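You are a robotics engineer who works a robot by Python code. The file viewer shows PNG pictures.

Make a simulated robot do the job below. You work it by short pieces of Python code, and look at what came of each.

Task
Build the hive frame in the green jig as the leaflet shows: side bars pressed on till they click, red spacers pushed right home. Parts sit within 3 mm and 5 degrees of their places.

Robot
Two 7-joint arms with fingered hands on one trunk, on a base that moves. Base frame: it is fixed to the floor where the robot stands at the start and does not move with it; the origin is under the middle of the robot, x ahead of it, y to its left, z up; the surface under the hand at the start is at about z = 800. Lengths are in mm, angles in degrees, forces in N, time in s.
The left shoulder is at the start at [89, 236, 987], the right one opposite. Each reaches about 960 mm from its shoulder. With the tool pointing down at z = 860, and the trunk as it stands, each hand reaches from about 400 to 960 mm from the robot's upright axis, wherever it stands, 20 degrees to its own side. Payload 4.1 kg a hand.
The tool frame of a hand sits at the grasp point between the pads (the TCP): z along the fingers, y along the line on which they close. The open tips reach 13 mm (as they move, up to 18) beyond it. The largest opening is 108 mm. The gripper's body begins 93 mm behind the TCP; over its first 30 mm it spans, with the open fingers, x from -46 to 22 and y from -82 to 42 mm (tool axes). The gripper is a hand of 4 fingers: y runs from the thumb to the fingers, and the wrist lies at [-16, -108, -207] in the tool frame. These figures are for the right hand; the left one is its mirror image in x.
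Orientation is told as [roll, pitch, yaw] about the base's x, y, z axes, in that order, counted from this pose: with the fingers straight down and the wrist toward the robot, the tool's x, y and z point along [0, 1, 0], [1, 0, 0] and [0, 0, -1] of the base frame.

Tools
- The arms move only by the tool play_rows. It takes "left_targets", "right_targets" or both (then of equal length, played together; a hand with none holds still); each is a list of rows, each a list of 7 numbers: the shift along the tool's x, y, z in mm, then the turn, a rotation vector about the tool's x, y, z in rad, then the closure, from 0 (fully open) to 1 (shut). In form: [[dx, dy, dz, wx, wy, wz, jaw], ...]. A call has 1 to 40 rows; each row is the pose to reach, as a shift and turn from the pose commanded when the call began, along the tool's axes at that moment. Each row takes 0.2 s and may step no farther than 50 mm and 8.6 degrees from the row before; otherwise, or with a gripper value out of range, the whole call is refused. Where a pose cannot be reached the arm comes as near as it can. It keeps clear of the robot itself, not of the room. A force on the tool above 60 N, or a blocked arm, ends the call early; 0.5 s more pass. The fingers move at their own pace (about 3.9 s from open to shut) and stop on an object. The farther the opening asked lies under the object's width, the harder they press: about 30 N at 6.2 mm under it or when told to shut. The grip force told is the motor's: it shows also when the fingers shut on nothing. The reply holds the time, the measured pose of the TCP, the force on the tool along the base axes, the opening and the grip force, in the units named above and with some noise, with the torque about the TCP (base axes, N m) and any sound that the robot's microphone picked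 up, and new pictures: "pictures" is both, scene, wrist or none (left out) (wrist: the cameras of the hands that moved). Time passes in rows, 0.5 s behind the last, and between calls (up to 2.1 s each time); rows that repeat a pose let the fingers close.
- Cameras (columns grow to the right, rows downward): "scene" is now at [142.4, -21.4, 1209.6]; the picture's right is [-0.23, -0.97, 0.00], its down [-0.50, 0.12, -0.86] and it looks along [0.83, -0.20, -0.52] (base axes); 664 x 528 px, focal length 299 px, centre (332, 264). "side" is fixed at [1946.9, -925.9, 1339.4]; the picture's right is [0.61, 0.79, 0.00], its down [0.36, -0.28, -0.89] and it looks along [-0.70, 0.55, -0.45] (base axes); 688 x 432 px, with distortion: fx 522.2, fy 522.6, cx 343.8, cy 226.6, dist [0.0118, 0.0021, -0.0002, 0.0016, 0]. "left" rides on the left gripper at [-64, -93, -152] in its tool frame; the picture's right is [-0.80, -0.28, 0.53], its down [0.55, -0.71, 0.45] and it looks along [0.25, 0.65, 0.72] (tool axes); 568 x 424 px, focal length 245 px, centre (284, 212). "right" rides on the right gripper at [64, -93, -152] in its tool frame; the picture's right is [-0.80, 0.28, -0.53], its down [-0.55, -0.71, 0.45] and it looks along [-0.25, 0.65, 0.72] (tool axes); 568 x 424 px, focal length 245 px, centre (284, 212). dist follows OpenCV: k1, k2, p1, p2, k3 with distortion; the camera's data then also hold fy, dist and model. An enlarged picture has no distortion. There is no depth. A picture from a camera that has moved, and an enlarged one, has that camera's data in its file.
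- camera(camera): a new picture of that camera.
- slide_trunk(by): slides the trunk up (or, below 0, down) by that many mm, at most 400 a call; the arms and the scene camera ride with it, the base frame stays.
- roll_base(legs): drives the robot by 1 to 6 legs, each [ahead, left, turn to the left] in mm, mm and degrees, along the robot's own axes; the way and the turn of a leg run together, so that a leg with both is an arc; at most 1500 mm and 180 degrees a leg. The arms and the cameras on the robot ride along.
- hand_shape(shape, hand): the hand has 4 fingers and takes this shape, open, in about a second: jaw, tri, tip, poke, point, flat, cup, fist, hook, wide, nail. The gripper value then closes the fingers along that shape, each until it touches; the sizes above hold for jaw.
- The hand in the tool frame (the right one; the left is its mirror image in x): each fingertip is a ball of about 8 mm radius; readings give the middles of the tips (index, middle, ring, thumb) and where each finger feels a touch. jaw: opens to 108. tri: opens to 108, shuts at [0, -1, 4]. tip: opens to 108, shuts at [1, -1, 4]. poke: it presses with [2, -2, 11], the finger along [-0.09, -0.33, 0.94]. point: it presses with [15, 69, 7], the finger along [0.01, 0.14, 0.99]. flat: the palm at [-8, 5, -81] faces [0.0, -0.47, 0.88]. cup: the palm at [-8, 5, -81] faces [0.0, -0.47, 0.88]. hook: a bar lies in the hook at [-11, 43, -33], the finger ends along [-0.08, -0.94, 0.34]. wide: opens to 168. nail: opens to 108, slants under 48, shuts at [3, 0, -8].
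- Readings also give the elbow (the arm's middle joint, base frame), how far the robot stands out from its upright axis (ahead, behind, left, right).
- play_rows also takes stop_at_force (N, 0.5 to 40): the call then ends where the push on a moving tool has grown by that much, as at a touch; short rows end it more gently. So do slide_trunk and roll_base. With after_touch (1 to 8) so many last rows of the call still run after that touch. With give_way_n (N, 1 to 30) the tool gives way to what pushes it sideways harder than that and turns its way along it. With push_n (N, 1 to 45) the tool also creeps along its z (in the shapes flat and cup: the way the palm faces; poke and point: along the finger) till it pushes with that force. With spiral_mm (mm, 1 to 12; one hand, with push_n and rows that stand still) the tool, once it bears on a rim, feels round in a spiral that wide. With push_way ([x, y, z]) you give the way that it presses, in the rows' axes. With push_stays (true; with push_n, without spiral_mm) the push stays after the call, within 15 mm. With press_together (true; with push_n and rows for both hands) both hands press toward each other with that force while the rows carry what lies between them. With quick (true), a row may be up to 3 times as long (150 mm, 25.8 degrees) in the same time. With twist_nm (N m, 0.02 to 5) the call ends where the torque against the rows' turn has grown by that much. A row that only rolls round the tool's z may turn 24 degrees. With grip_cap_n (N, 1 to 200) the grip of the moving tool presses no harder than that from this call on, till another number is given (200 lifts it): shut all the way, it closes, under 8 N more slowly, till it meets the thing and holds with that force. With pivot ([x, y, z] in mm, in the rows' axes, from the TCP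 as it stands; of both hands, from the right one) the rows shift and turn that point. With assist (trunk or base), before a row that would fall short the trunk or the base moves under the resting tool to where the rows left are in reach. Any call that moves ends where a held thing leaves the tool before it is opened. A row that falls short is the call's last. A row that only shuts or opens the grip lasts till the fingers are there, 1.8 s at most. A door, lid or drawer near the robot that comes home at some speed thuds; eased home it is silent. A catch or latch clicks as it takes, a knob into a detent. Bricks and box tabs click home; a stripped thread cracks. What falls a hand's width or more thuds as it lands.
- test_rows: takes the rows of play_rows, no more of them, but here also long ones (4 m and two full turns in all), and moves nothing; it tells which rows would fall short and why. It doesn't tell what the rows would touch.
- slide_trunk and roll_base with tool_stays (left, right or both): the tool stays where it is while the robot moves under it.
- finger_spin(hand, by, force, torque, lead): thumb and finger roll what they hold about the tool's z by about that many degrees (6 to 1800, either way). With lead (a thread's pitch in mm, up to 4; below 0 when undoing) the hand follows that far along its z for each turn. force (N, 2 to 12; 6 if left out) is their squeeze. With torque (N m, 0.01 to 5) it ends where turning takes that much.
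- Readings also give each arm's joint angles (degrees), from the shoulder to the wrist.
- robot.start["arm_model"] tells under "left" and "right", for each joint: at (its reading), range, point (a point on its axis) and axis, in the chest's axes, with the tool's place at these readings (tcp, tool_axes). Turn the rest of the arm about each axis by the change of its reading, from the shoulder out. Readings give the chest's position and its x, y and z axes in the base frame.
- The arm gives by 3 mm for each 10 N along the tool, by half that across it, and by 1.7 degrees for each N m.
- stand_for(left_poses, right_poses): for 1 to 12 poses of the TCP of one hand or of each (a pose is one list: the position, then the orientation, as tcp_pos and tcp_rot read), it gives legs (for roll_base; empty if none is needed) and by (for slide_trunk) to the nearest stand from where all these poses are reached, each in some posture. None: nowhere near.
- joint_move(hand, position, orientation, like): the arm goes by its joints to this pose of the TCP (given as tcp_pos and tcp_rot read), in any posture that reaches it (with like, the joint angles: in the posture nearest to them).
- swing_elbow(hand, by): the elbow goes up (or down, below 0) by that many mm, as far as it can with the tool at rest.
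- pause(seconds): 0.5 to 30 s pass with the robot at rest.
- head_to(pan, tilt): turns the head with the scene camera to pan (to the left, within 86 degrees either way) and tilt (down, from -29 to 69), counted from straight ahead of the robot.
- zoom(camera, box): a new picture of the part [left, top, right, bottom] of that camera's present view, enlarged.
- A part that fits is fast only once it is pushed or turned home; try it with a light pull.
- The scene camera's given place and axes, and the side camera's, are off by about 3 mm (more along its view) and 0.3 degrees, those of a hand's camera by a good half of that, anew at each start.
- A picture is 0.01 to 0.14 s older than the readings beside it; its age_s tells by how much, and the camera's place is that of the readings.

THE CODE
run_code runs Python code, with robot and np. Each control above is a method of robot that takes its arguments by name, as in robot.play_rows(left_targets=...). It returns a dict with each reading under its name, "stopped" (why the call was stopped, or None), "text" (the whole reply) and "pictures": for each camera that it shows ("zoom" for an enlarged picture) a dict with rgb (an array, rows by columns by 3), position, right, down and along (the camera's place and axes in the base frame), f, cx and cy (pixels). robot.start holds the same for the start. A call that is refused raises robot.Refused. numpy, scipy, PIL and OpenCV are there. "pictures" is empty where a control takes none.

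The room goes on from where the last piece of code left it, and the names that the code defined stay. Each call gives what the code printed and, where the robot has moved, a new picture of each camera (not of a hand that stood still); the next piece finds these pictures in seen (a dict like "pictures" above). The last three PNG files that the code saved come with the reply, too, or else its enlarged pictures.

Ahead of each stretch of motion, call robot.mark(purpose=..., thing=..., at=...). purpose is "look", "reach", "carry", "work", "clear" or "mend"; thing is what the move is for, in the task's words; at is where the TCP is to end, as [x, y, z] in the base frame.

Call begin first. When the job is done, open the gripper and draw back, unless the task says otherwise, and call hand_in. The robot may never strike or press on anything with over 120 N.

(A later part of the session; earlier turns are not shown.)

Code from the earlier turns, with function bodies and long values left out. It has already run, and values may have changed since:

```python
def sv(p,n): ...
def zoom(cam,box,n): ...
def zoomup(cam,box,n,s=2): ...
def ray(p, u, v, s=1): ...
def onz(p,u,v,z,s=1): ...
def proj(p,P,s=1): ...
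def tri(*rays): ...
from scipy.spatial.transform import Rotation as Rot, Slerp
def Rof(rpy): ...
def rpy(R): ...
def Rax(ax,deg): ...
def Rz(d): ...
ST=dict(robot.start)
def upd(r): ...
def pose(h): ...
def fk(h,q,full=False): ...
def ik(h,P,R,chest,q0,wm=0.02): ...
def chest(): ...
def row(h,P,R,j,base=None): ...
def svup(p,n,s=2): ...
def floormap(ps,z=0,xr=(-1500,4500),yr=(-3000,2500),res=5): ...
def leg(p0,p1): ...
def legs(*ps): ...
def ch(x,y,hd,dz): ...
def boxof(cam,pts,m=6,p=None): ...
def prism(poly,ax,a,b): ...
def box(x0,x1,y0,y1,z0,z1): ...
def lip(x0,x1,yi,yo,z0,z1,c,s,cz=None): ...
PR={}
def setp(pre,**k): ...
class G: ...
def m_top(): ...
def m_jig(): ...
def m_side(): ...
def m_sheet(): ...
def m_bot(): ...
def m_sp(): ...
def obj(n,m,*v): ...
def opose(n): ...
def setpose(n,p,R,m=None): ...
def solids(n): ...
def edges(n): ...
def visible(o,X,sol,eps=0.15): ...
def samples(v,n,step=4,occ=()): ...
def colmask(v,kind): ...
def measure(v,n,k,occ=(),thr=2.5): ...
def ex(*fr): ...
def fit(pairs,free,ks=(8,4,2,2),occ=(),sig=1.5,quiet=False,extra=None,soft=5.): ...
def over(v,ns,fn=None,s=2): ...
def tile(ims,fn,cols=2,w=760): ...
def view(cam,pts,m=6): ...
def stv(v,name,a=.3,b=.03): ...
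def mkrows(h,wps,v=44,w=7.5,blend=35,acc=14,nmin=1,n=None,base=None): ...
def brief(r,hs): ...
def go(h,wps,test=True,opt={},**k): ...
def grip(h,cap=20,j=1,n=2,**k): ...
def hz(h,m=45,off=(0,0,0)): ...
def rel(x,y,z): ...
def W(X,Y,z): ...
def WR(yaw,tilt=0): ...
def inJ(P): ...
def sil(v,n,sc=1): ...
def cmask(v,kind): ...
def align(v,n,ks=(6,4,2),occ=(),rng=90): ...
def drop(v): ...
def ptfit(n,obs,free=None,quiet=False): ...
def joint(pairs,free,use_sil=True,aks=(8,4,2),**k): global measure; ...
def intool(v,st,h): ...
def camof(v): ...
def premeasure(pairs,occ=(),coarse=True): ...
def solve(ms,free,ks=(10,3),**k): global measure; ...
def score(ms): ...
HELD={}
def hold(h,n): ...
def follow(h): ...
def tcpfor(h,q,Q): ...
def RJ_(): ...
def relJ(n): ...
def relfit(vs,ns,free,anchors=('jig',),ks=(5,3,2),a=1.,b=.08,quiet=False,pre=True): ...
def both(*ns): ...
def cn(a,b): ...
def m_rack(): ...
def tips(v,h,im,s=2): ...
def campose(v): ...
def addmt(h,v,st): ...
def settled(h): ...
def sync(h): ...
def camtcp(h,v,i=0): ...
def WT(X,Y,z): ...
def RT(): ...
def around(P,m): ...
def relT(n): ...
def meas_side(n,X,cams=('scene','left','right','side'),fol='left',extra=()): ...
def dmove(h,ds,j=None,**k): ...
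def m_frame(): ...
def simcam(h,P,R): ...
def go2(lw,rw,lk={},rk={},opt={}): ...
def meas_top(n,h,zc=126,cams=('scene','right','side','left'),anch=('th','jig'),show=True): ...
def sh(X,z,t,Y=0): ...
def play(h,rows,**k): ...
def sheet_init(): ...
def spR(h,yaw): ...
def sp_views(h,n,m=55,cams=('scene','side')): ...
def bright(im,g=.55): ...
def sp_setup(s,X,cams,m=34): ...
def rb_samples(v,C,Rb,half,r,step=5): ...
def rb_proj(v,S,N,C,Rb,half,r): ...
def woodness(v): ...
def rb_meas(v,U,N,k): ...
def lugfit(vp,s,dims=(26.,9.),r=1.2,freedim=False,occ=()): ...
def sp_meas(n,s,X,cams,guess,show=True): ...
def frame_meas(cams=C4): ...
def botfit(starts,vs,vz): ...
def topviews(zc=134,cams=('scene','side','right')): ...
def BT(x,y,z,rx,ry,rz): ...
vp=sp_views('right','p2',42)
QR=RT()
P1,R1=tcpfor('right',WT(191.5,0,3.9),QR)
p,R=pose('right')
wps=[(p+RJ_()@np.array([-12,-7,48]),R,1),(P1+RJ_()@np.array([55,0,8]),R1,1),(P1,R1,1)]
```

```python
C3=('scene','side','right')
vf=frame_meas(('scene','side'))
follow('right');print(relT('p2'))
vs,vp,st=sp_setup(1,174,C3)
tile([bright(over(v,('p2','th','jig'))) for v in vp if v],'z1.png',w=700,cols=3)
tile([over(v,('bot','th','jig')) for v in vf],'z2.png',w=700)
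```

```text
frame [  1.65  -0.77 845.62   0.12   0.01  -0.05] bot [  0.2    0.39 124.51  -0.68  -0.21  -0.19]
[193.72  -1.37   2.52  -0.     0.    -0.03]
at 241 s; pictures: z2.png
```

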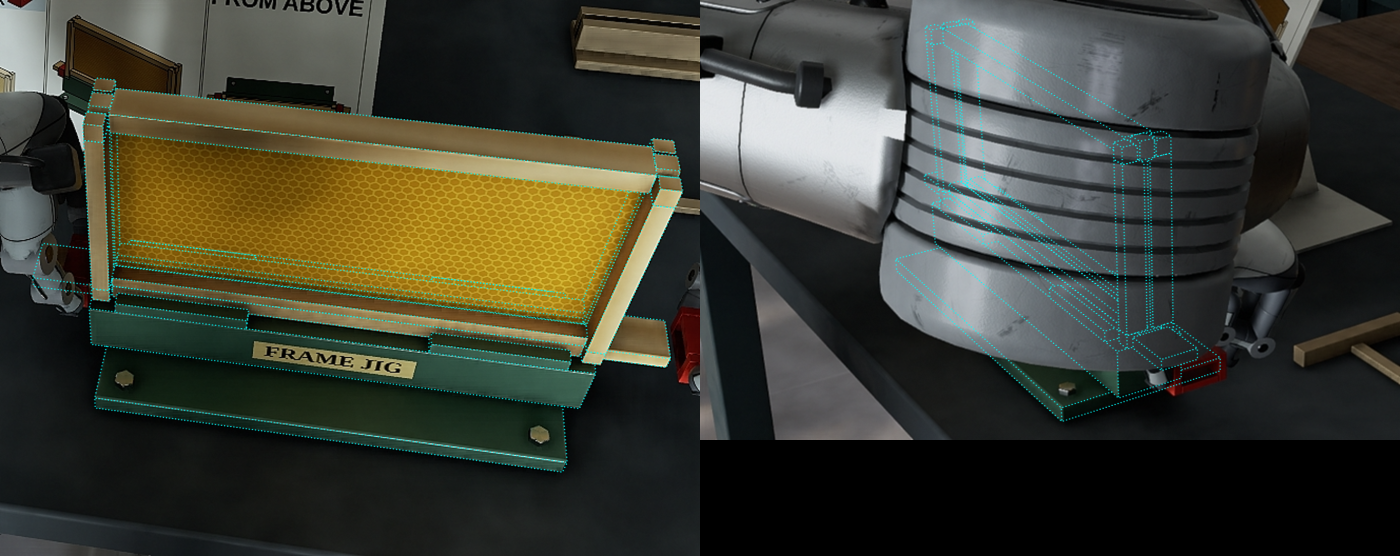

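```python
PR['th.z']=845.2;PR['th.ry']=0.03
def frame_xy(cams=('scene','right','left')):
    vs=[v for v in [view(c,both('bot','th','jig')) for c in cams] if v]
    relfit(vs,['th'],ex('th:x,y,rz'),anchors=('jig',),a=1.5,ks=(5,3,2),quiet=True);print('frame',relJ('th'));return vs
frame_xy(('scene',))
vs,vp,st=sp_setup(1,176,C3)
for k in ex(st[1]): PR[k]=0
for s_ in st: print(s_,np.array([PR[k] for k in ex(s_)]))
best=None
for dx in(-4,-2,0):
  for dy in(-1.5,1):
    follow('right');q,Q=opose('p2');setpose('p2',q+RJ_()@np.array([dx,dy,.5]),Q)
    fit([(v,'p2') for v in vp],ex('p2:x,y,z'),ks=(14,9,5),occ=('th','jig','p2'),quiet=True)
    sc=0
    for v in vp:
        I,T_,M,N=measure(v,'p2',3,('p2','th'));E=edges('p2');X=E[I,0]+T_[:,None]*(E[I,1]-E[I,0]);sc+=(abs(((proj(camof(v),X)-M)*N).sum(1))<1.5).sum()
    print(sc,relT('p2')[:3])
    if best is None or sc>best[0]: best=(sc,opose('p2'))
setpose('p2',*best[1])
fit([(v,'p2') for v in vp],ex('p2'),ks=(6,4,3),occ=('th','jig','p2'));print(relT('p2'))
lugfit([vp[0],vp[2]],1,occ=('p2',))
tile([bright(over(v,('p2','th','jig'))) for v in vp if v],'z1.png',w=800,cols=2)
```

```text
frame [  1.7   -0.47 845.2    0.12   0.03  -0.04]
s54scene [-0.14  0.86 -0.04  0.06  0.01 -0.03]
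s54side [0 0 0 0 0 0]
s54right [ 0.13 -0.2   1.04  0.01 -0.02  0.04]
787 [189.92  -4.96   4.86]
1165 [189.93   0.33   4.84]
437 [190.99  -2.41   1.21]
1123 [189.97   0.32   4.85]
214 [194.1   -2.56   3.15]
319 [193.45   1.81   2.8 ]
scene/p2:420:0.73 side/p2:358:0.48 right/p2:493:0.84
p2.x=1253.48(0.01), p2.y=-406.25(0.02), p2.z=850.03(0.02), p2.rx=0.03(0.07), p2.ry=-0.15(0.08), p2.rz=-5.15(0.05)
[189.95   0.34   4.83   0.03  -0.15  -0.17]
lug end,y,z,w,h [175.05  -0.15   3.93  26.     9.  ] [(106, 0.26), (115, 0.25)]
at 241 s; pictures: z1.png
```

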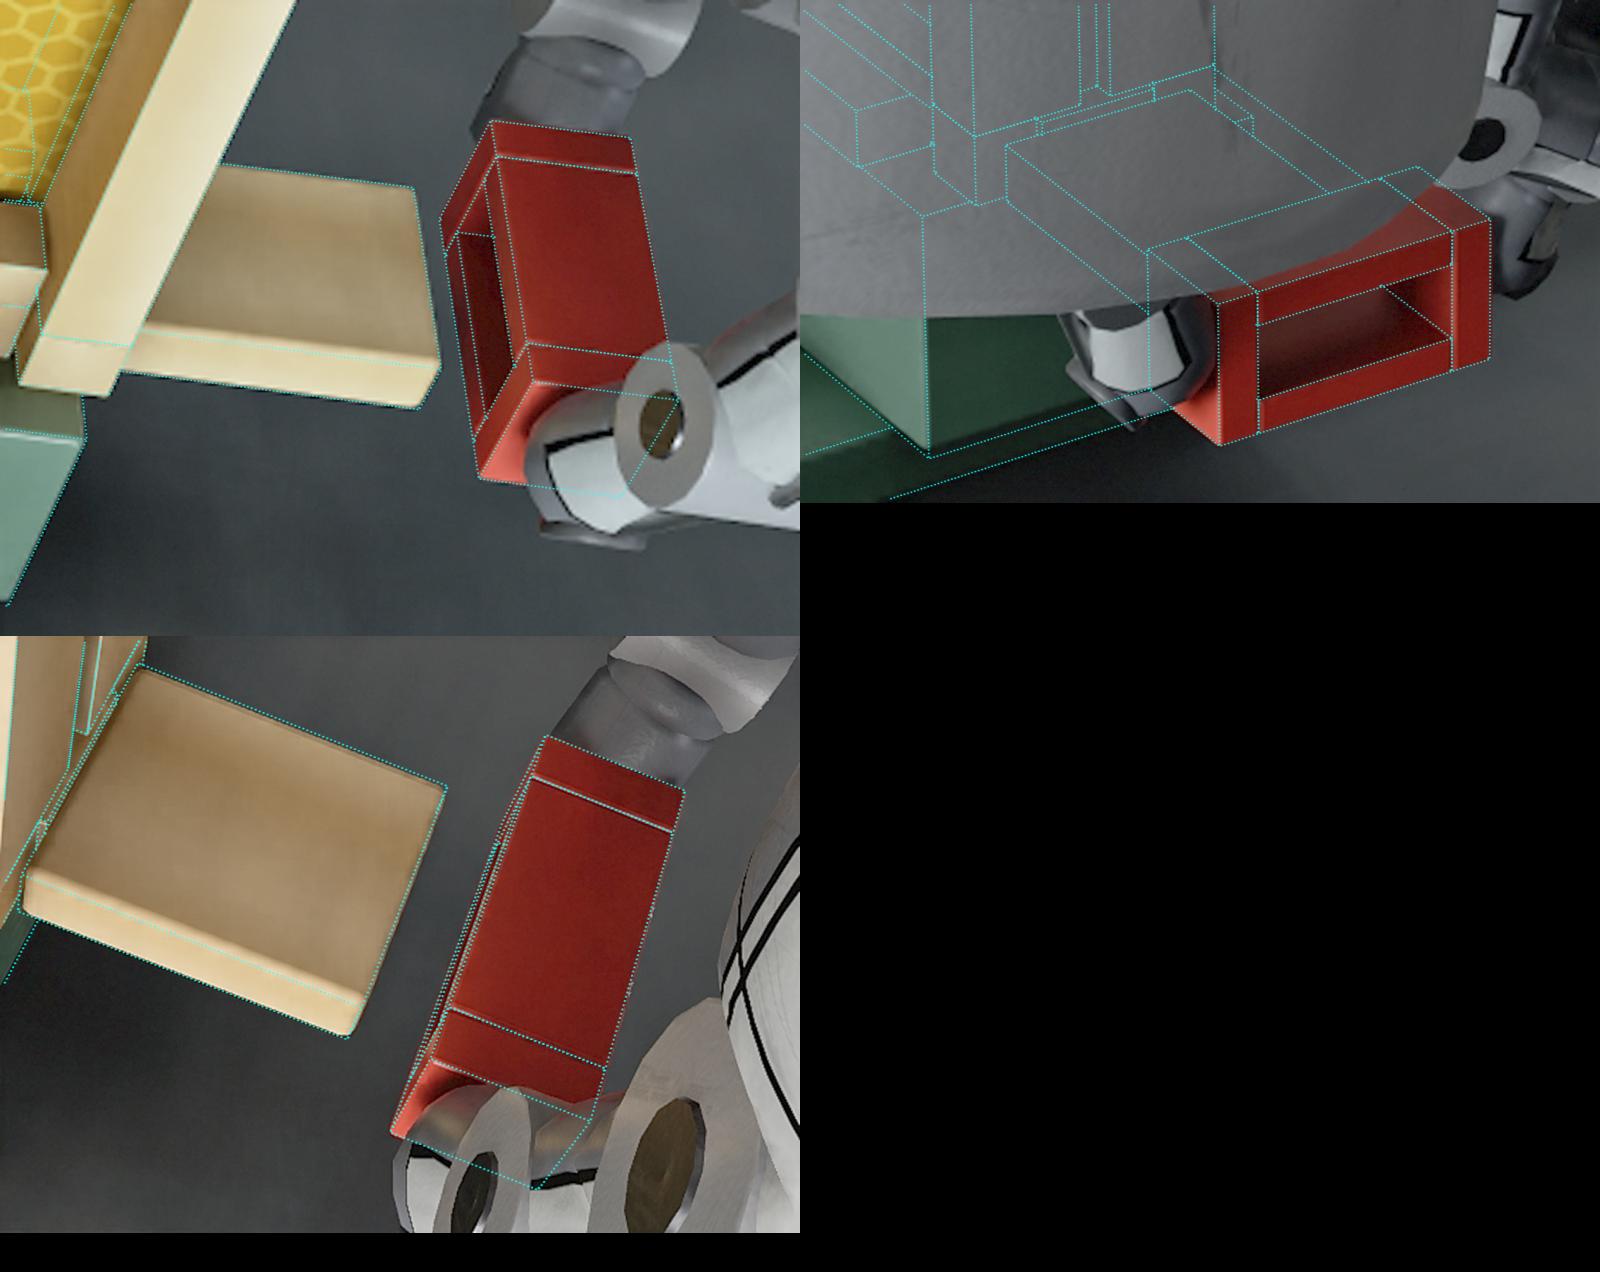

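```python
hold('right','p2');QR=opose('p2')[1]
r=go('right',[(*tcpfor('right',WT(184.6,-.15,3.9),QR),1)],n=2)
```

```text
t: 241.7 | right_tcp_pos: [1249.2, -404.4, 856.6] | right_tcp_rot: [16.7, -0.1, 83.7] | right_force: [0.4, 0.5, 0.3] | right_moment: [0.03, 0.0, 0.0] | right_grip_width: 33.8 | right_grip_force: 15.8 | right_fingertips: [[-0.1, 23.5, 3.4], [-9.7, -3.1, -62.6], [-26.7, -5.5, -70.2], [-1.8, -25.6, 2.4]] | right_touch: [[0.2, 18.8, 4.0], -, -, [-1.2, -18.8, 3.4]] | stopped: None
   tcp in jig [187.23   1.19 856.6 ]
   reading minus asked (jig axes) [-0.98  1.74  1.43]
at 242 s; pictures: scene, right, side
```

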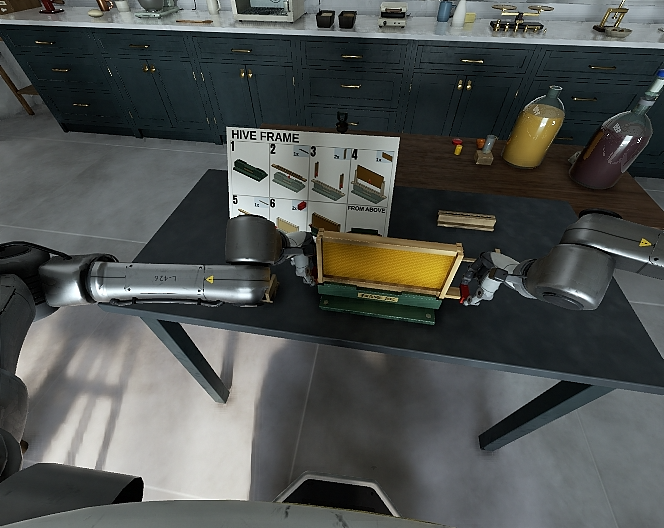

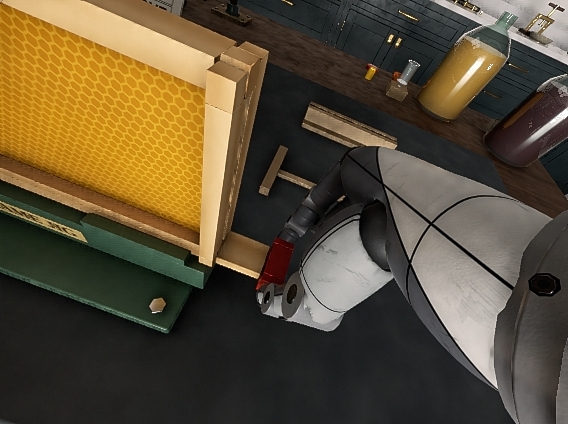

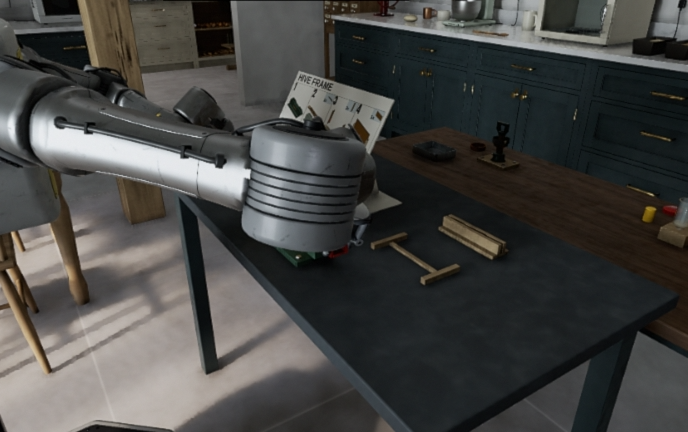

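```python
def sp2_meas(X,guess):
    vs,vp,st=sp_setup(1,X,C3)
    for k in ex(st[1]): PR[k]=0.
    setpose('p2',*guess)
    fit([(v,'p2') for v in vp],ex('p2:x,y,z'),ks=(14,9,5),occ=('th','jig','p2'),quiet=True)
    fit([(v,'p2') for v in vp],ex('p2'),ks=(6,4,3),occ=('th','jig','p2'));print(relT('p2'))
    tile([bright(over(v,('p2','th','jig'))) for v in vp if v],'z1.png',w=620,cols=3)
    return vs,vp
vs,vp=sp2_meas(174,(WT(184.6,-.15,3.9),QR))
lugfit([vp[0],vp[2]],1,occ=('p2',))
```

```text
scene/p2:332:0.73 side/p2:294:0.46 right/p2:478:0.76
p2.x=1247.88(0.01), p2.y=-405.83(0.02), p2.z=849.35(0.02), p2.rx=0.22(0.07), p2.ry=-0.38(0.10), p2.rz=-5.45(0.06)
[184.34   0.26   4.15   0.22  -0.38  -0.46]
lug end,y,z,w,h [175.02  -0.24   4.01  26.     9.  ] [(106, 0.27), (115, 0.2)]
at 242 s; pictures: z1.png
```

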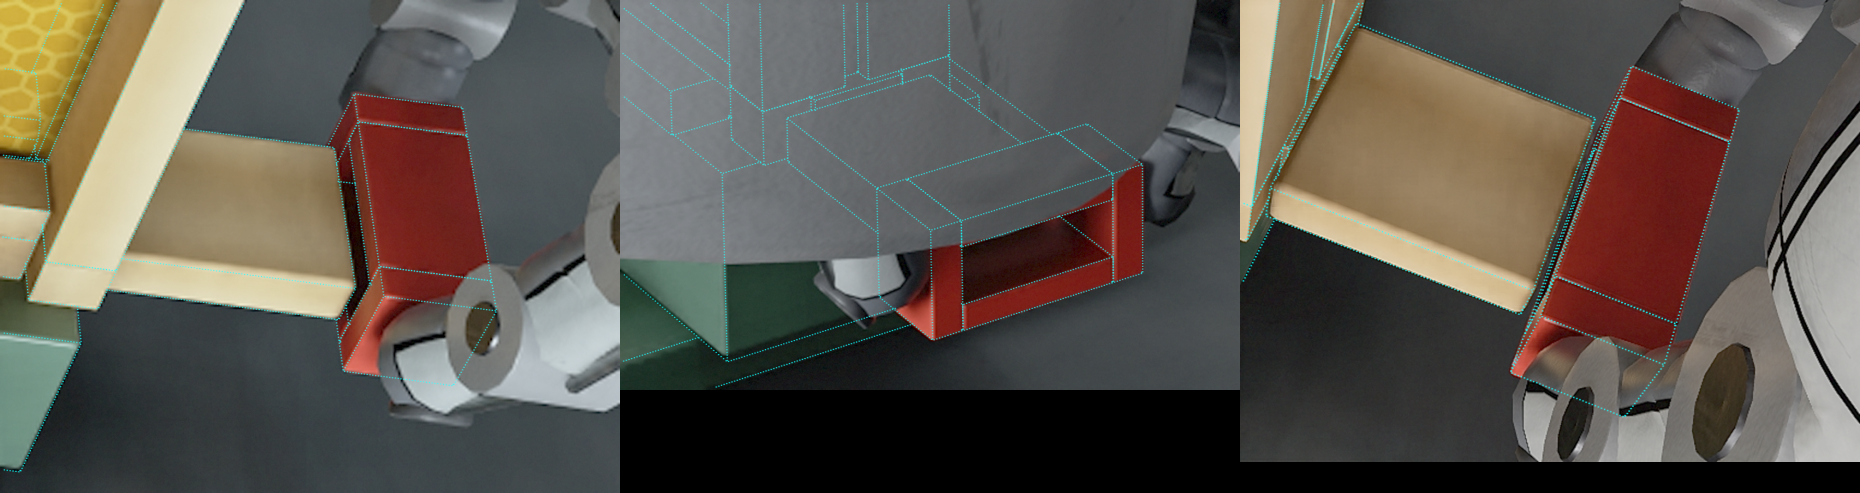

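```python
hold('right','p2');QR=opose('p2')[1]
robot.mark(purpose='work',thing='right red spacer',at=[float(x) for x in tcpfor('right',WT(146.6,-.2,3.95),QR)[0]])
rows=[row('right',*tcpfor('right',WT(X,-.35,3.95),QR),1) for X in (184.1,183.2,182,180.3,177.5,173.5,169,164.5,160,155.5,151.5,149)]
r=play('right',rows,stop_at_force=3.5)
print(ST['left_force'],r.get('heard'))
```

```text
t: 244.6 | right_tcp_pos: [1214.8, -402.6, 854.8] | right_tcp_rot: [16.7, -0.1, 83.7] | right_force: [0.6, 0.6, 0.8] | right_moment: [0.0, 0.04, -0.03] | right_grip_width: 34.1 | right_grip_force: 15.1 | right_fingertips: [[-0.1, 23.5, 3.4], [-9.7, -3.1, -62.6], [-26.7, -5.5, -70.2], [-1.8, -25.6, 2.4]] | right_touch: [[-0.9, 19.1, 4.2], -, -, [-0.9, -18.8, 3.2]] | stopped: None
   tcp in jig [152.8    0.02 854.8 ]
   reading minus asked (jig axes) [ 0.91 -0.58 -1.6 ]
[-0.2, -0.2, -0.2] None
at 245 s; pictures: scene, right, side
```

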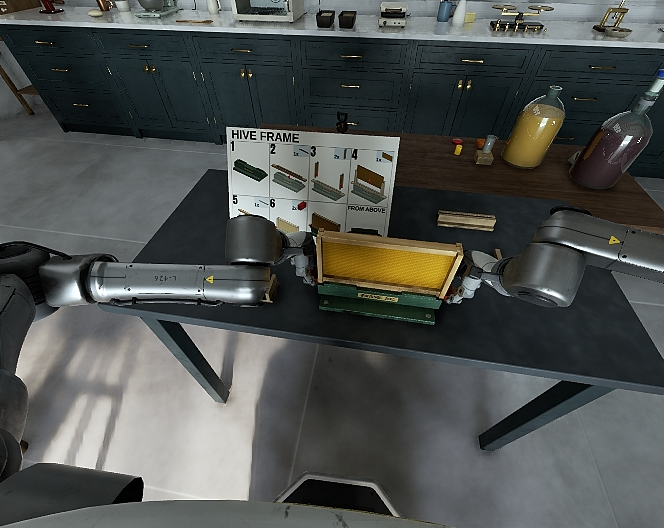

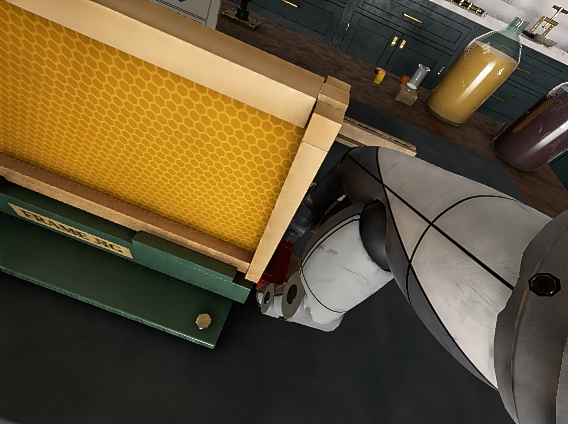

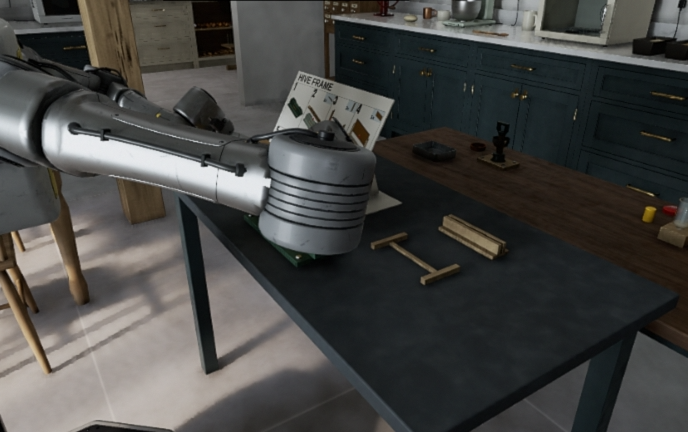

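```python
vf=frame_xy(('scene',))
follow('right');print(relT('p2'))
def both_sp():
    out=[]
    for n,s,h,Q0 in (('p1',-1,'left',Rz(180)),('p2',1,'right',np.eye(3))):
        if h in HELD and HELD[h] and HELD[h][0]==n: follow(h)
        X=max(abs(relT(n)[0]),148.3)
        vs,vp,st=sp_setup(s,min(X,170),('scene',h))
        setpose(n,WT(s*X,0,3.9),RT()@Q0)
        fit([(v,n) for v in vp],ex(n+':x,y'),ks=(14,9,5),occ=('th','jig',n),quiet=True)
        fit([(v,n) for v in vp],ex(n+':x,y,ry,rz'),ks=(5,3),occ=('th','jig',n),quiet=True)
        print(n,relT(n),'jig X',relJ(n)[0]);out+=[bright(over(v,(n,'th','jig'))) for v in vp]
    tile(out,'z1.png',w=700,cols=2)
both_sp()
```

```text
frame [  1.49  -0.38 845.2    0.12   0.03  -0.13]
[150.12  -0.81   2.35   0.22  -0.38  -0.38]
p1 [-150.03   -0.39    3.9     0.     -1.24 -179.83] jig X -148.5456659212123
p2 [148.6   -0.7    3.9    0.    -0.06  -0.16] jig X 150.08977668930515
at 245 s; pictures: z1.png
```

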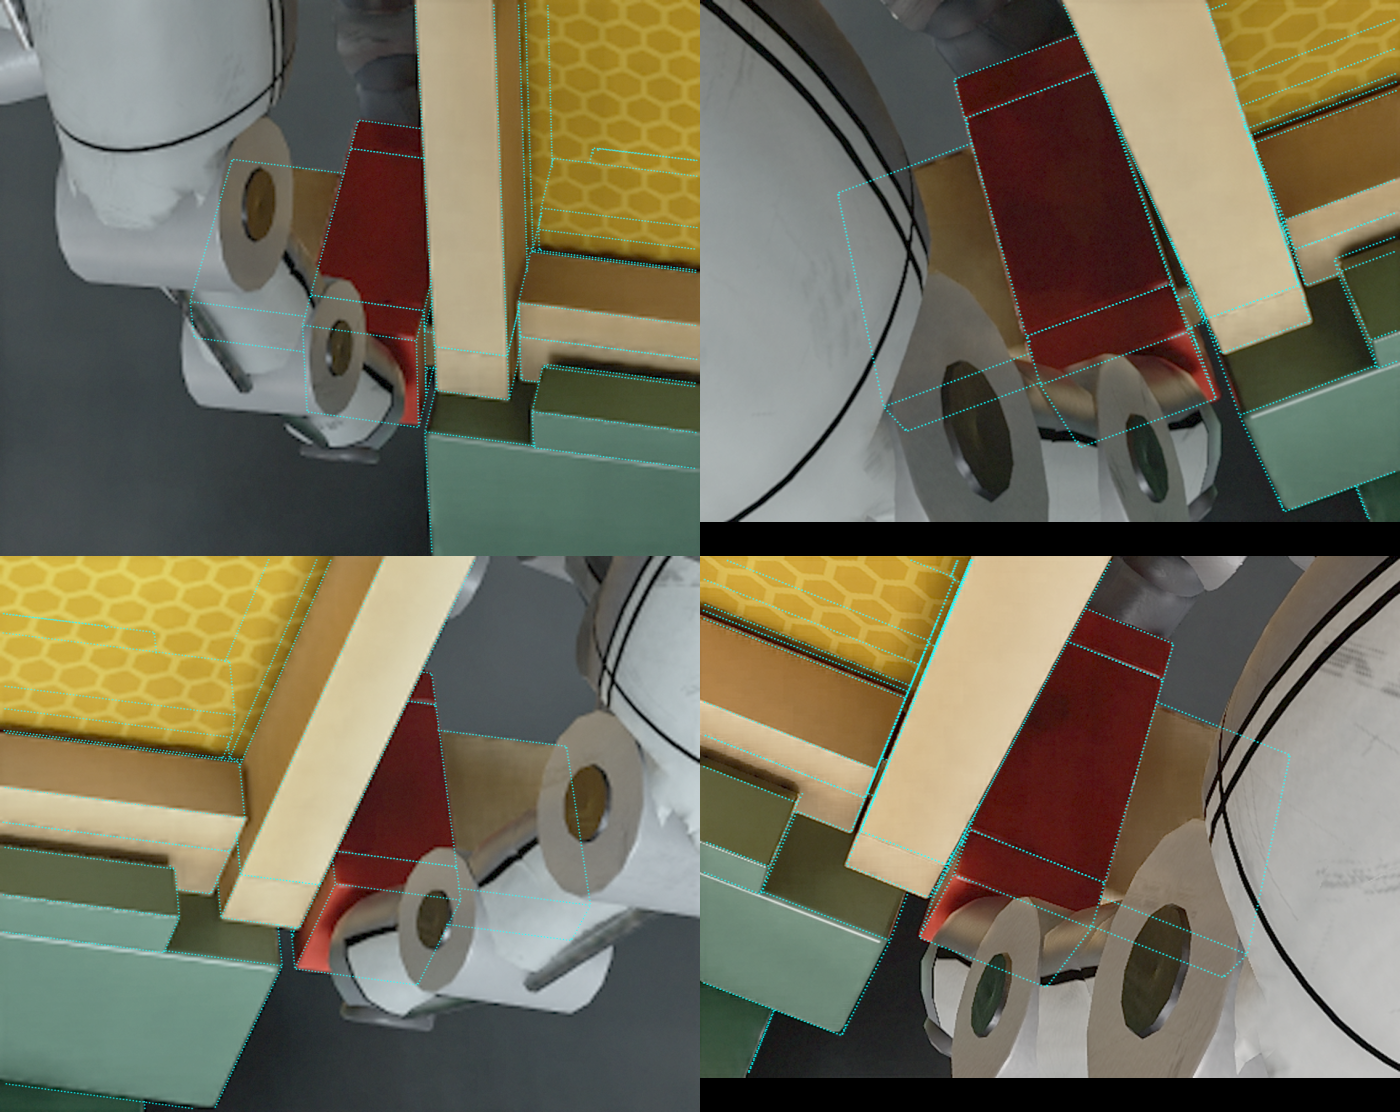

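```python
def squeeze(seq,**k):
    pl,Rl=pose('left');pr_,Rr=pose('right')
    L=[row('left',pl+RJ_()@np.array([a,0,0]),Rl,1) for a,b in seq];Rr_=[row('right',pr_+RJ_()@np.array([b,0,0]),Rr,1) for a,b in seq]
    r=upd(robot.play_rows(left_targets=L,right_targets=Rr_,**k));brief(r,['left','right']);print('heard',r.get('heard'));return r
robot.mark(purpose='work',thing='red spacers',at=[float(x) for x in pose('right')[0]+RJ_()@np.array([-2,0,0])])
r=squeeze([(0,-1),(.3,-2),(1.5,-3.3),(3,-4.8),(4.3,-6.1),(5.5,-7.3),(5.5,-7.3),(5.5,-7.3)],grip_cap_n=22,stop_at_force=15)
```

```text
t: 246.7 | left_tcp_pos: [914.3, -375.2, 854.5] | left_tcp_rot: [-17.6, 0.7, 87.5] | left_force: [-12.6, 0.3, 1.3] | left_mean force: [-13.48, 0.79, 1.69] | left_moment: [0.04, 0.06, -0.09] | left_grip_width: 30.4 | left_grip_force: 21.6 | left_fingertips: [[-0.1, 21.6, 3.8], [9.3, -2.7, -63.6], [27.2, -4.0, -71.4], [1.4, -26.4, 2.8]] | left_touch: [[0.8, 16.4, 4.2], -, -, [1.6, -20.3, 2.0]] | right_tcp_pos: [1210.7, -403.3, 855.9] | right_tcp_rot: [16.4, -0.1, 83.3] | right_force: [12.7, 0.4, 0.4] | right_mean force: [13.11, -0.36, 0.55] | right_moment: [-0.05, -0.04, -0.04] | right_grip_width: 32.6 | right_grip_force: 22.1 | right_fingertips: [[-0.1, 23.5, 3.4], [-9.7, -3.1, -62.6], [-26.7, -5.5, -70.2], [-1.9, -23.4, 3.1]] | right_touch: [[-0.3, 19.2, 3.5], -, -, [-1.4, -18.4, 2.8]] | stopped: None
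heard None
at 247 s; pictures: scene, right, side
```

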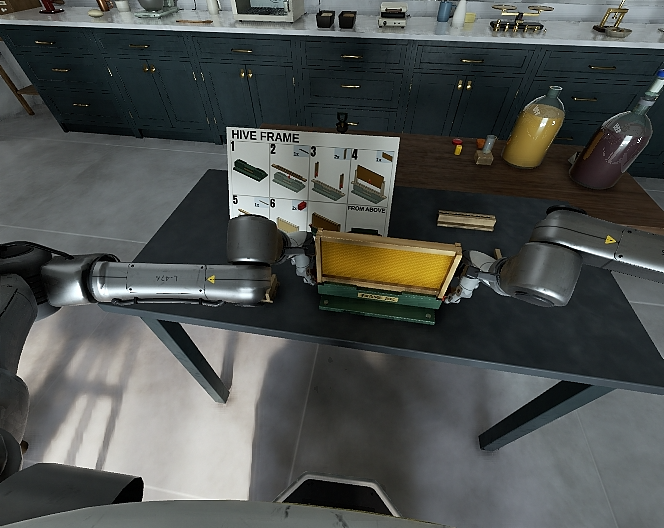

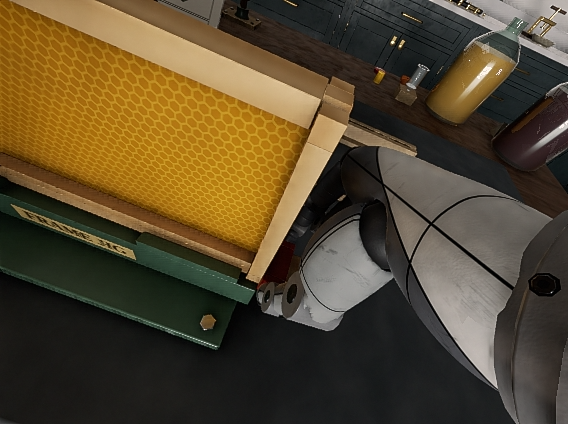

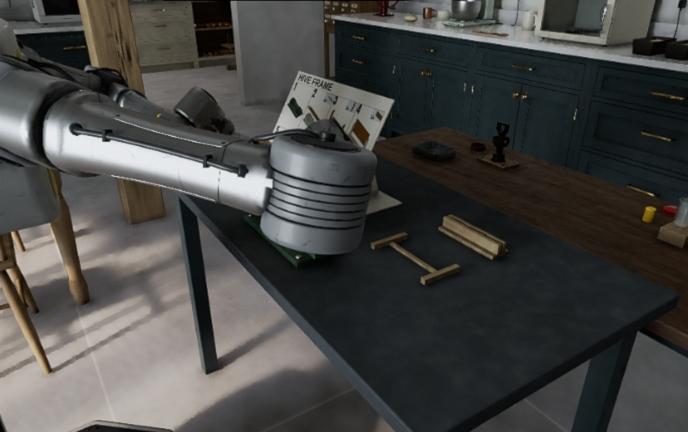

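```python
vf=frame_xy(('scene',));both_sp()
```

```text
frame [ -0.77  -0.19 845.2    0.12   0.03  -0.21]
p1 [-148.62   -0.02    3.9     0.     -1.23 -179.25] jig X -149.38749744859632
p2 [148.75  -0.97   3.9    0.    -1.27  -0.47] jig X 147.9734365055687
at 247 s; pictures: z1.png
```

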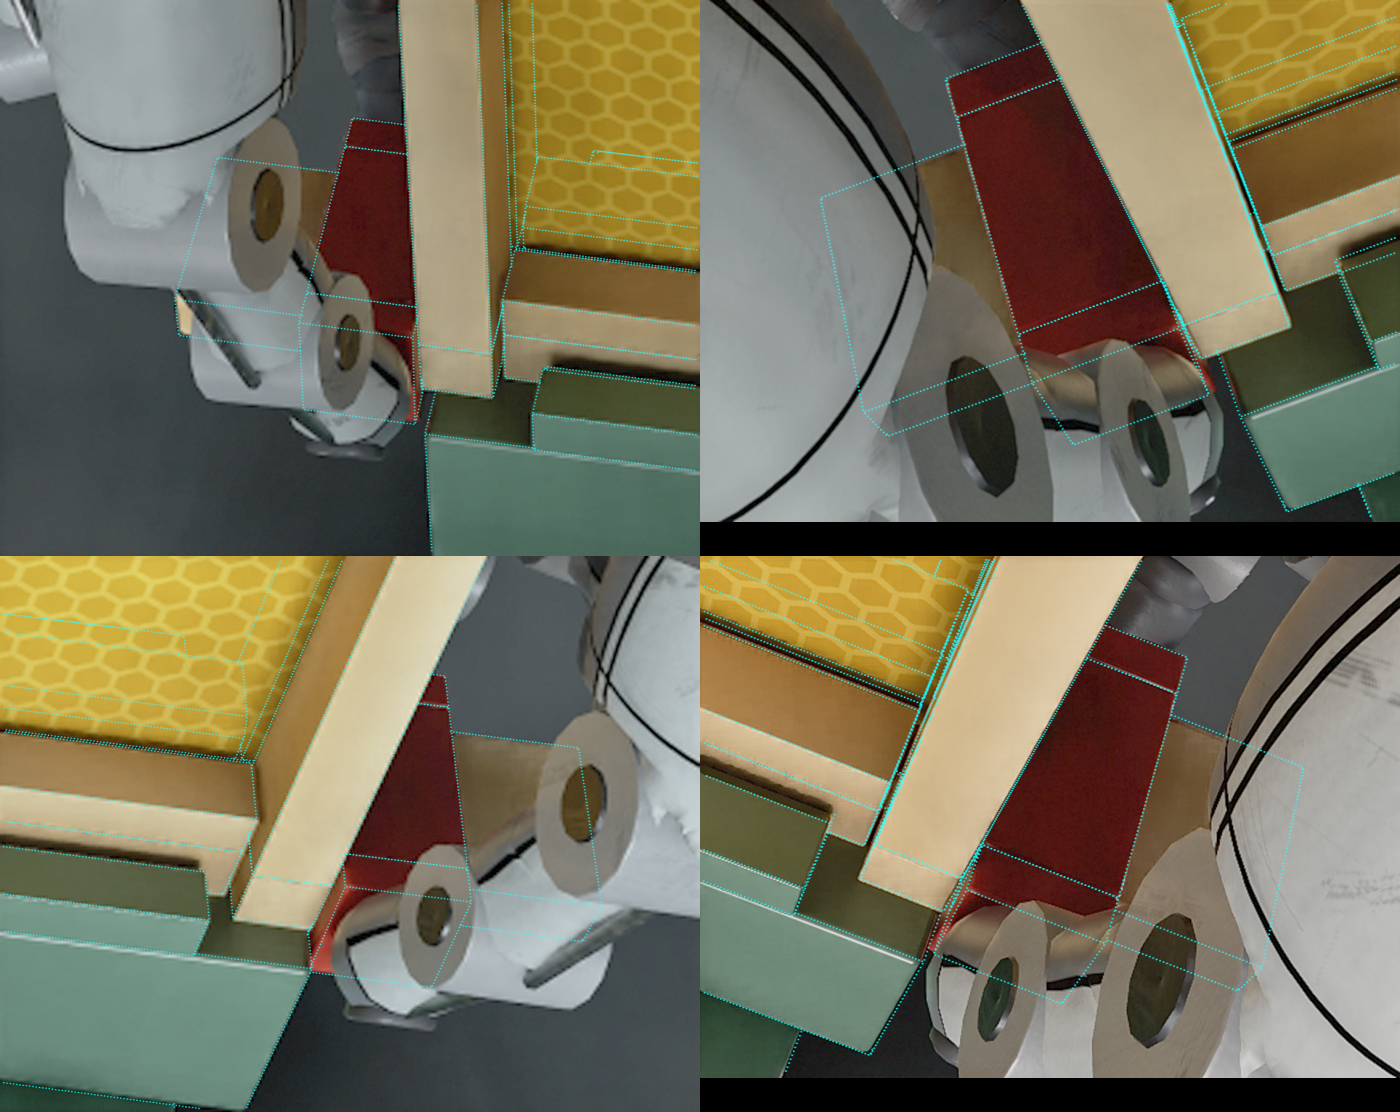

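```python
ims=[]
for s,h in((-1,'left'),(1,'right')):
    for c in('scene',h):
        v=view(c,around(WT(s*135,-14,8),16),m=0);ims.append(bright(v['rgb'],.7))
tile(ims,'z1.png',w=700)
```

```text
at 247 s; pictures: z1.png
```

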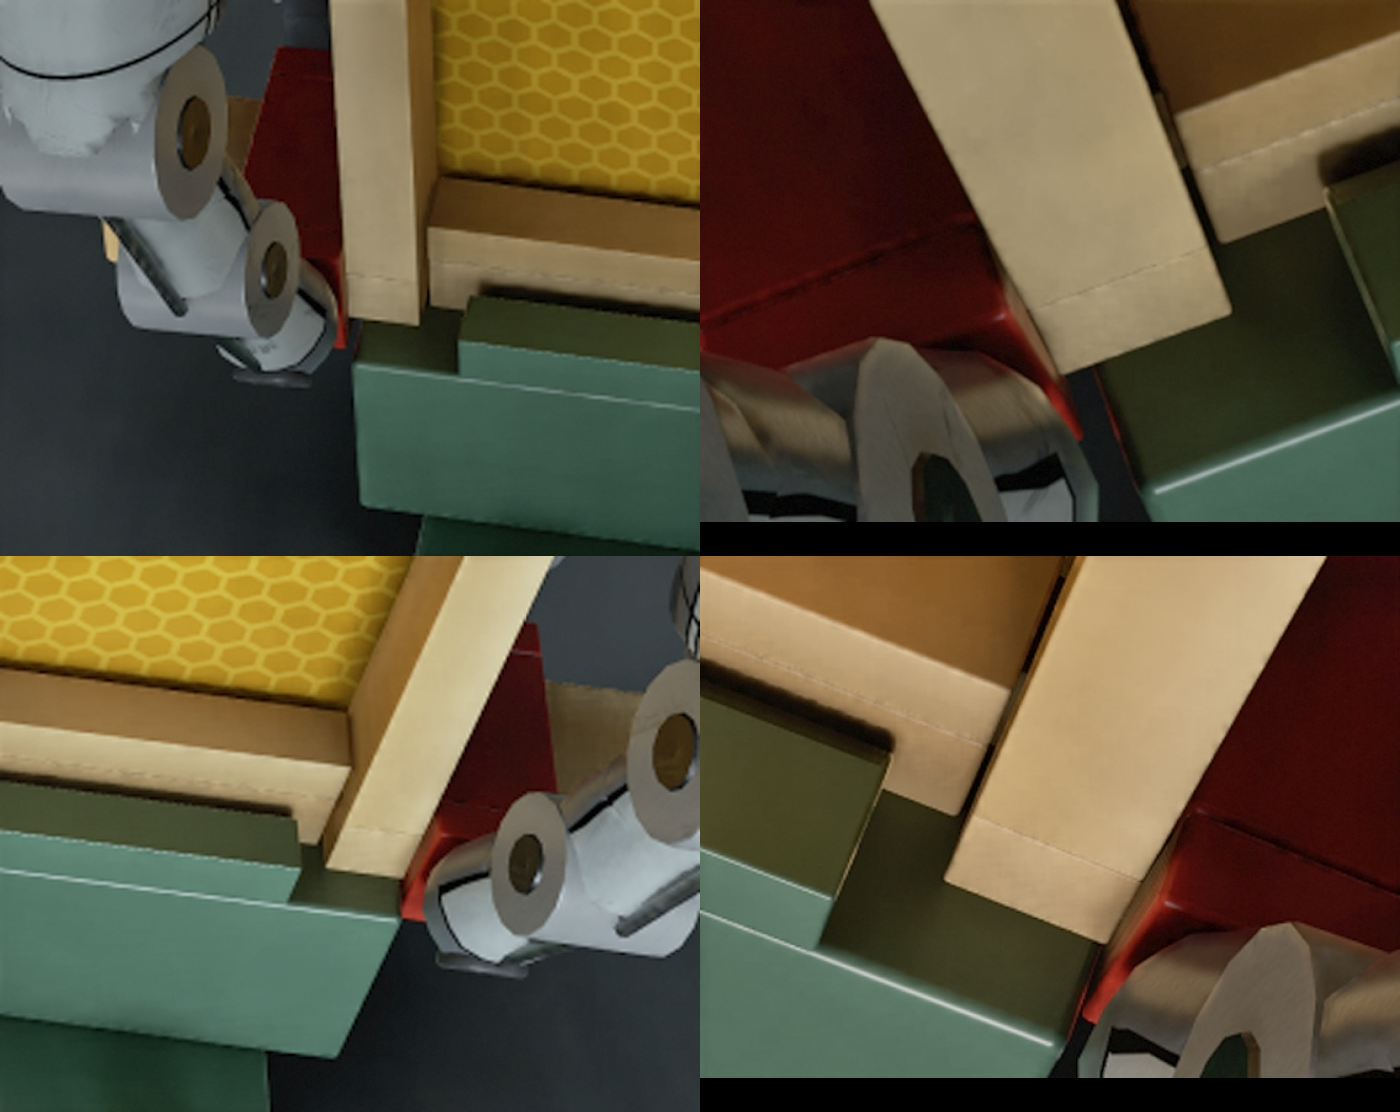

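```python
r=squeeze([(-2,2.7),(-4.5,5.7),(-6.2,7.4),(-7,8.2),(-7,8.2),(-7,8.2)])
```

```text
t: 248.4 | left_tcp_pos: [914.0, -377.4, 856.3] | left_tcp_rot: [-17.9, 0.8, 87.1] | left_force: [1.6, 0.5, 0.9] | left_mean force: [0.1, 0.59, 0.01] | left_moment: [0.05, -0.02, -0.22] | left_grip_width: 31.6 | left_grip_force: 21.6 | left_fingertips: [[-2.3, 22.0, 4.9], [9.3, -2.7, -63.6], [27.2, -4.0, -71.4], [1.4, -26.4, 2.8]] | left_touch: [[-2.7, 18.4, 5.2], -, -, [1.6, -19.4, 2.2]] | right_tcp_pos: [1213.6, -402.0, 856.6] | right_tcp_rot: [16.7, -0.1, 83.6] | right_force: [-0.6, 0.5, 0.6] | right_mean force: [0.43, 0.28, -0.04] | right_moment: [-0.02, -0.03, -0.01] | right_grip_width: 32.6 | right_grip_force: 21.5 | right_fingertips: [[0.3, 22.6, 3.9], [-9.7, -3.1, -62.6], [-26.7, -5.5, -70.2], [-1.9, -23.4, 3.1]] | right_touch: [[1.7, 19.1, 4.2], -, -, [-0.5, -19.1, 2.4]] | stopped: None
heard None
at 248 s; pictures: scene, right, side
```

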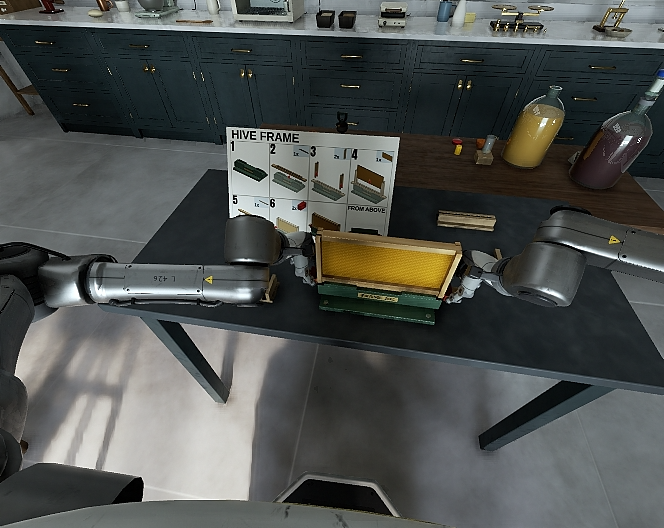

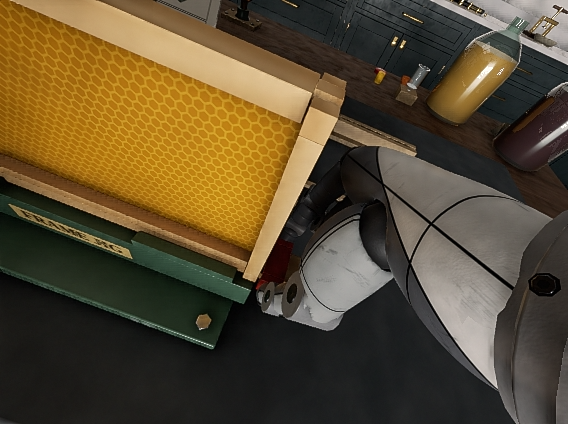

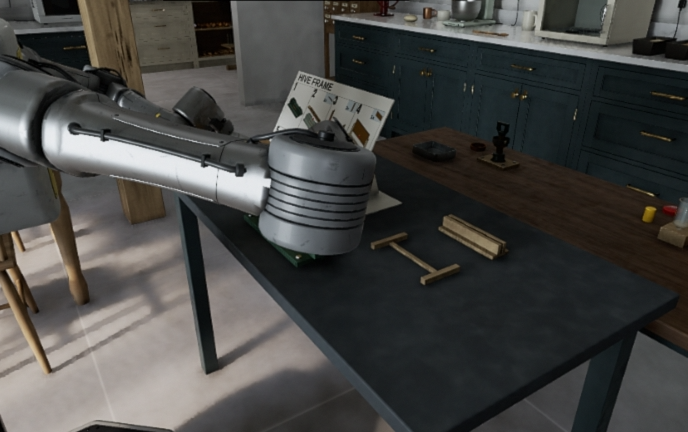

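```python
vf=frame_xy(('scene',));both_sp()
```

```text
frame [ -0.41   0.06 845.2    0.12   0.03   0.09]
p1 [-150.7    -0.82    3.9     0.     -0.48 -177.47] jig X -151.10738890841753
p2 [149.87  -1.55   3.9   -0.     0.24   0.4 ] jig X 149.46769067249713
at 248 s; pictures: z1.png
```

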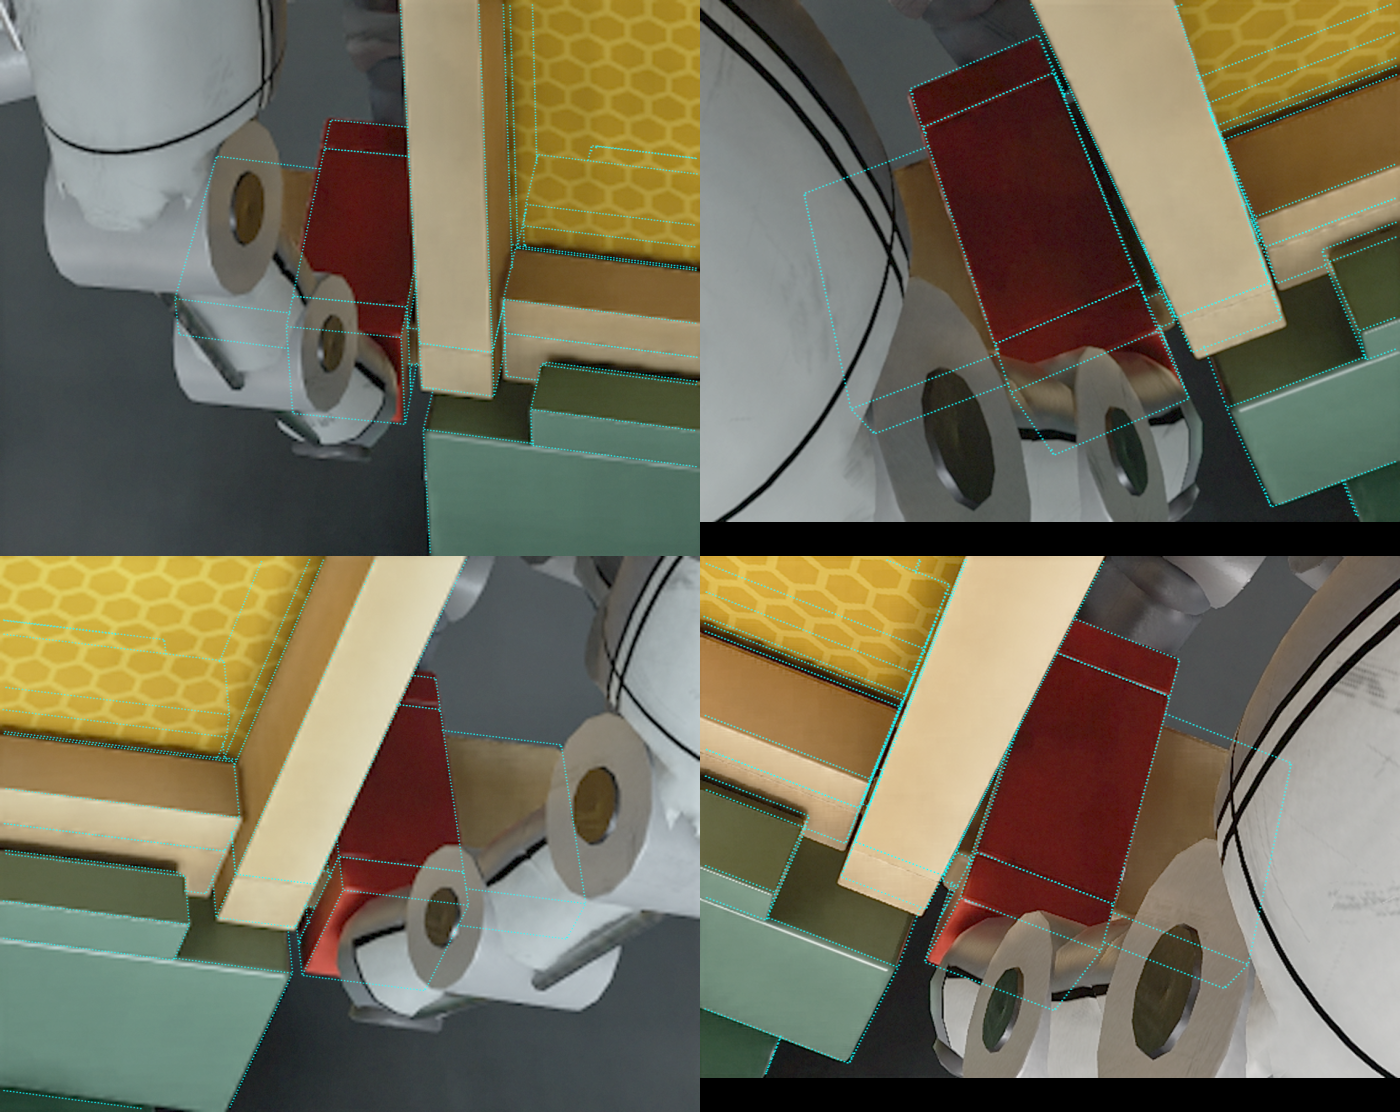

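```python
r=squeeze([(1.2,-.6),(2.7,-1.3),(3.9,-2.4),(4.7,-3.2),(4.7,-3.2),(4.7,-3.2)],grip_cap_n=13)
```

```text
t: 250.1 | left_tcp_pos: [916.2, -377.1, 854.8] | left_tcp_rot: [-17.8, 0.8, 87.3] | left_force: [-3.4, 0.2, 1.3] | left_mean force: [-3.96, 0.26, 1.03] | left_moment: [0.08, -0.02, -0.15] | left_grip_width: 33.0 | left_grip_force: 13.0 | left_fingertips: [[-1.1, 22.5, 4.2], [9.3, -2.7, -63.6], [27.2, -4.0, -71.4], [1.8, -26.9, 3.2]] | left_touch: [[-1.7, 16.7, 4.4], -, -, [1.7, -20.7, 2.6]] | right_tcp_pos: [1211.7, -404.2, 857.0] | right_tcp_rot: [16.7, -0.2, 83.6] | right_force: [3.7, 0.0, 0.6] | right_mean force: [3.47, 0.56, 0.63] | right_moment: [0.0, -0.01, 0.03] | right_grip_width: 31.7 | right_grip_force: 13.1 | right_fingertips: [[-0.6, 23.6, 4.4], [-9.7, -3.1, -62.6], [-26.7, -5.5, -70.2], [-1.2, -25.6, 3.1]] | right_touch: [[-0.4, 18.5, 3.6], -, -, [-1.4, -19.2, 3.4]] | stopped: None
heard None
at 250 s; pictures: scene, side
```

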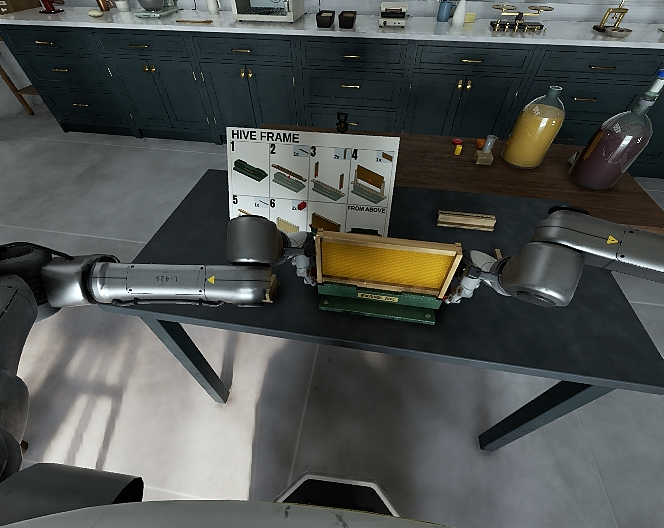

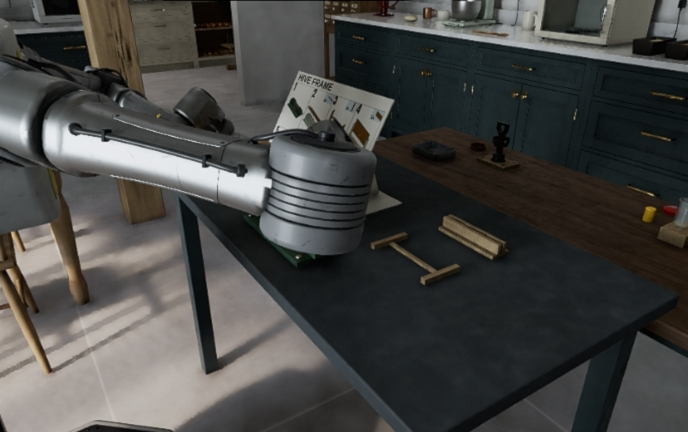

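```python
def frame_xy(cams=('scene',)):
    vs=[v for v in [view(c,both('bot','th','jig')) for c in cams] if v]
    relfit(vs,['th'],ex('th:x,y,rx,rz'),anchors=('jig',),a=1.5,ks=(5,3,2),quiet=True);print('frame',relJ('th'));return vs
vf=frame_xy(('scene',));both_sp()
```

```text
frame [ -0.19  -0.53 845.2    0.05   0.03   0.12]
p1 [-150.23   -0.21    3.9     0.     -2.43 -177.76] jig X -150.42188328716773
p2 [148.59  -1.07   3.9    0.    -0.48  -0.58] jig X 148.3994445371851
at 250 s; pictures: z1.png
```

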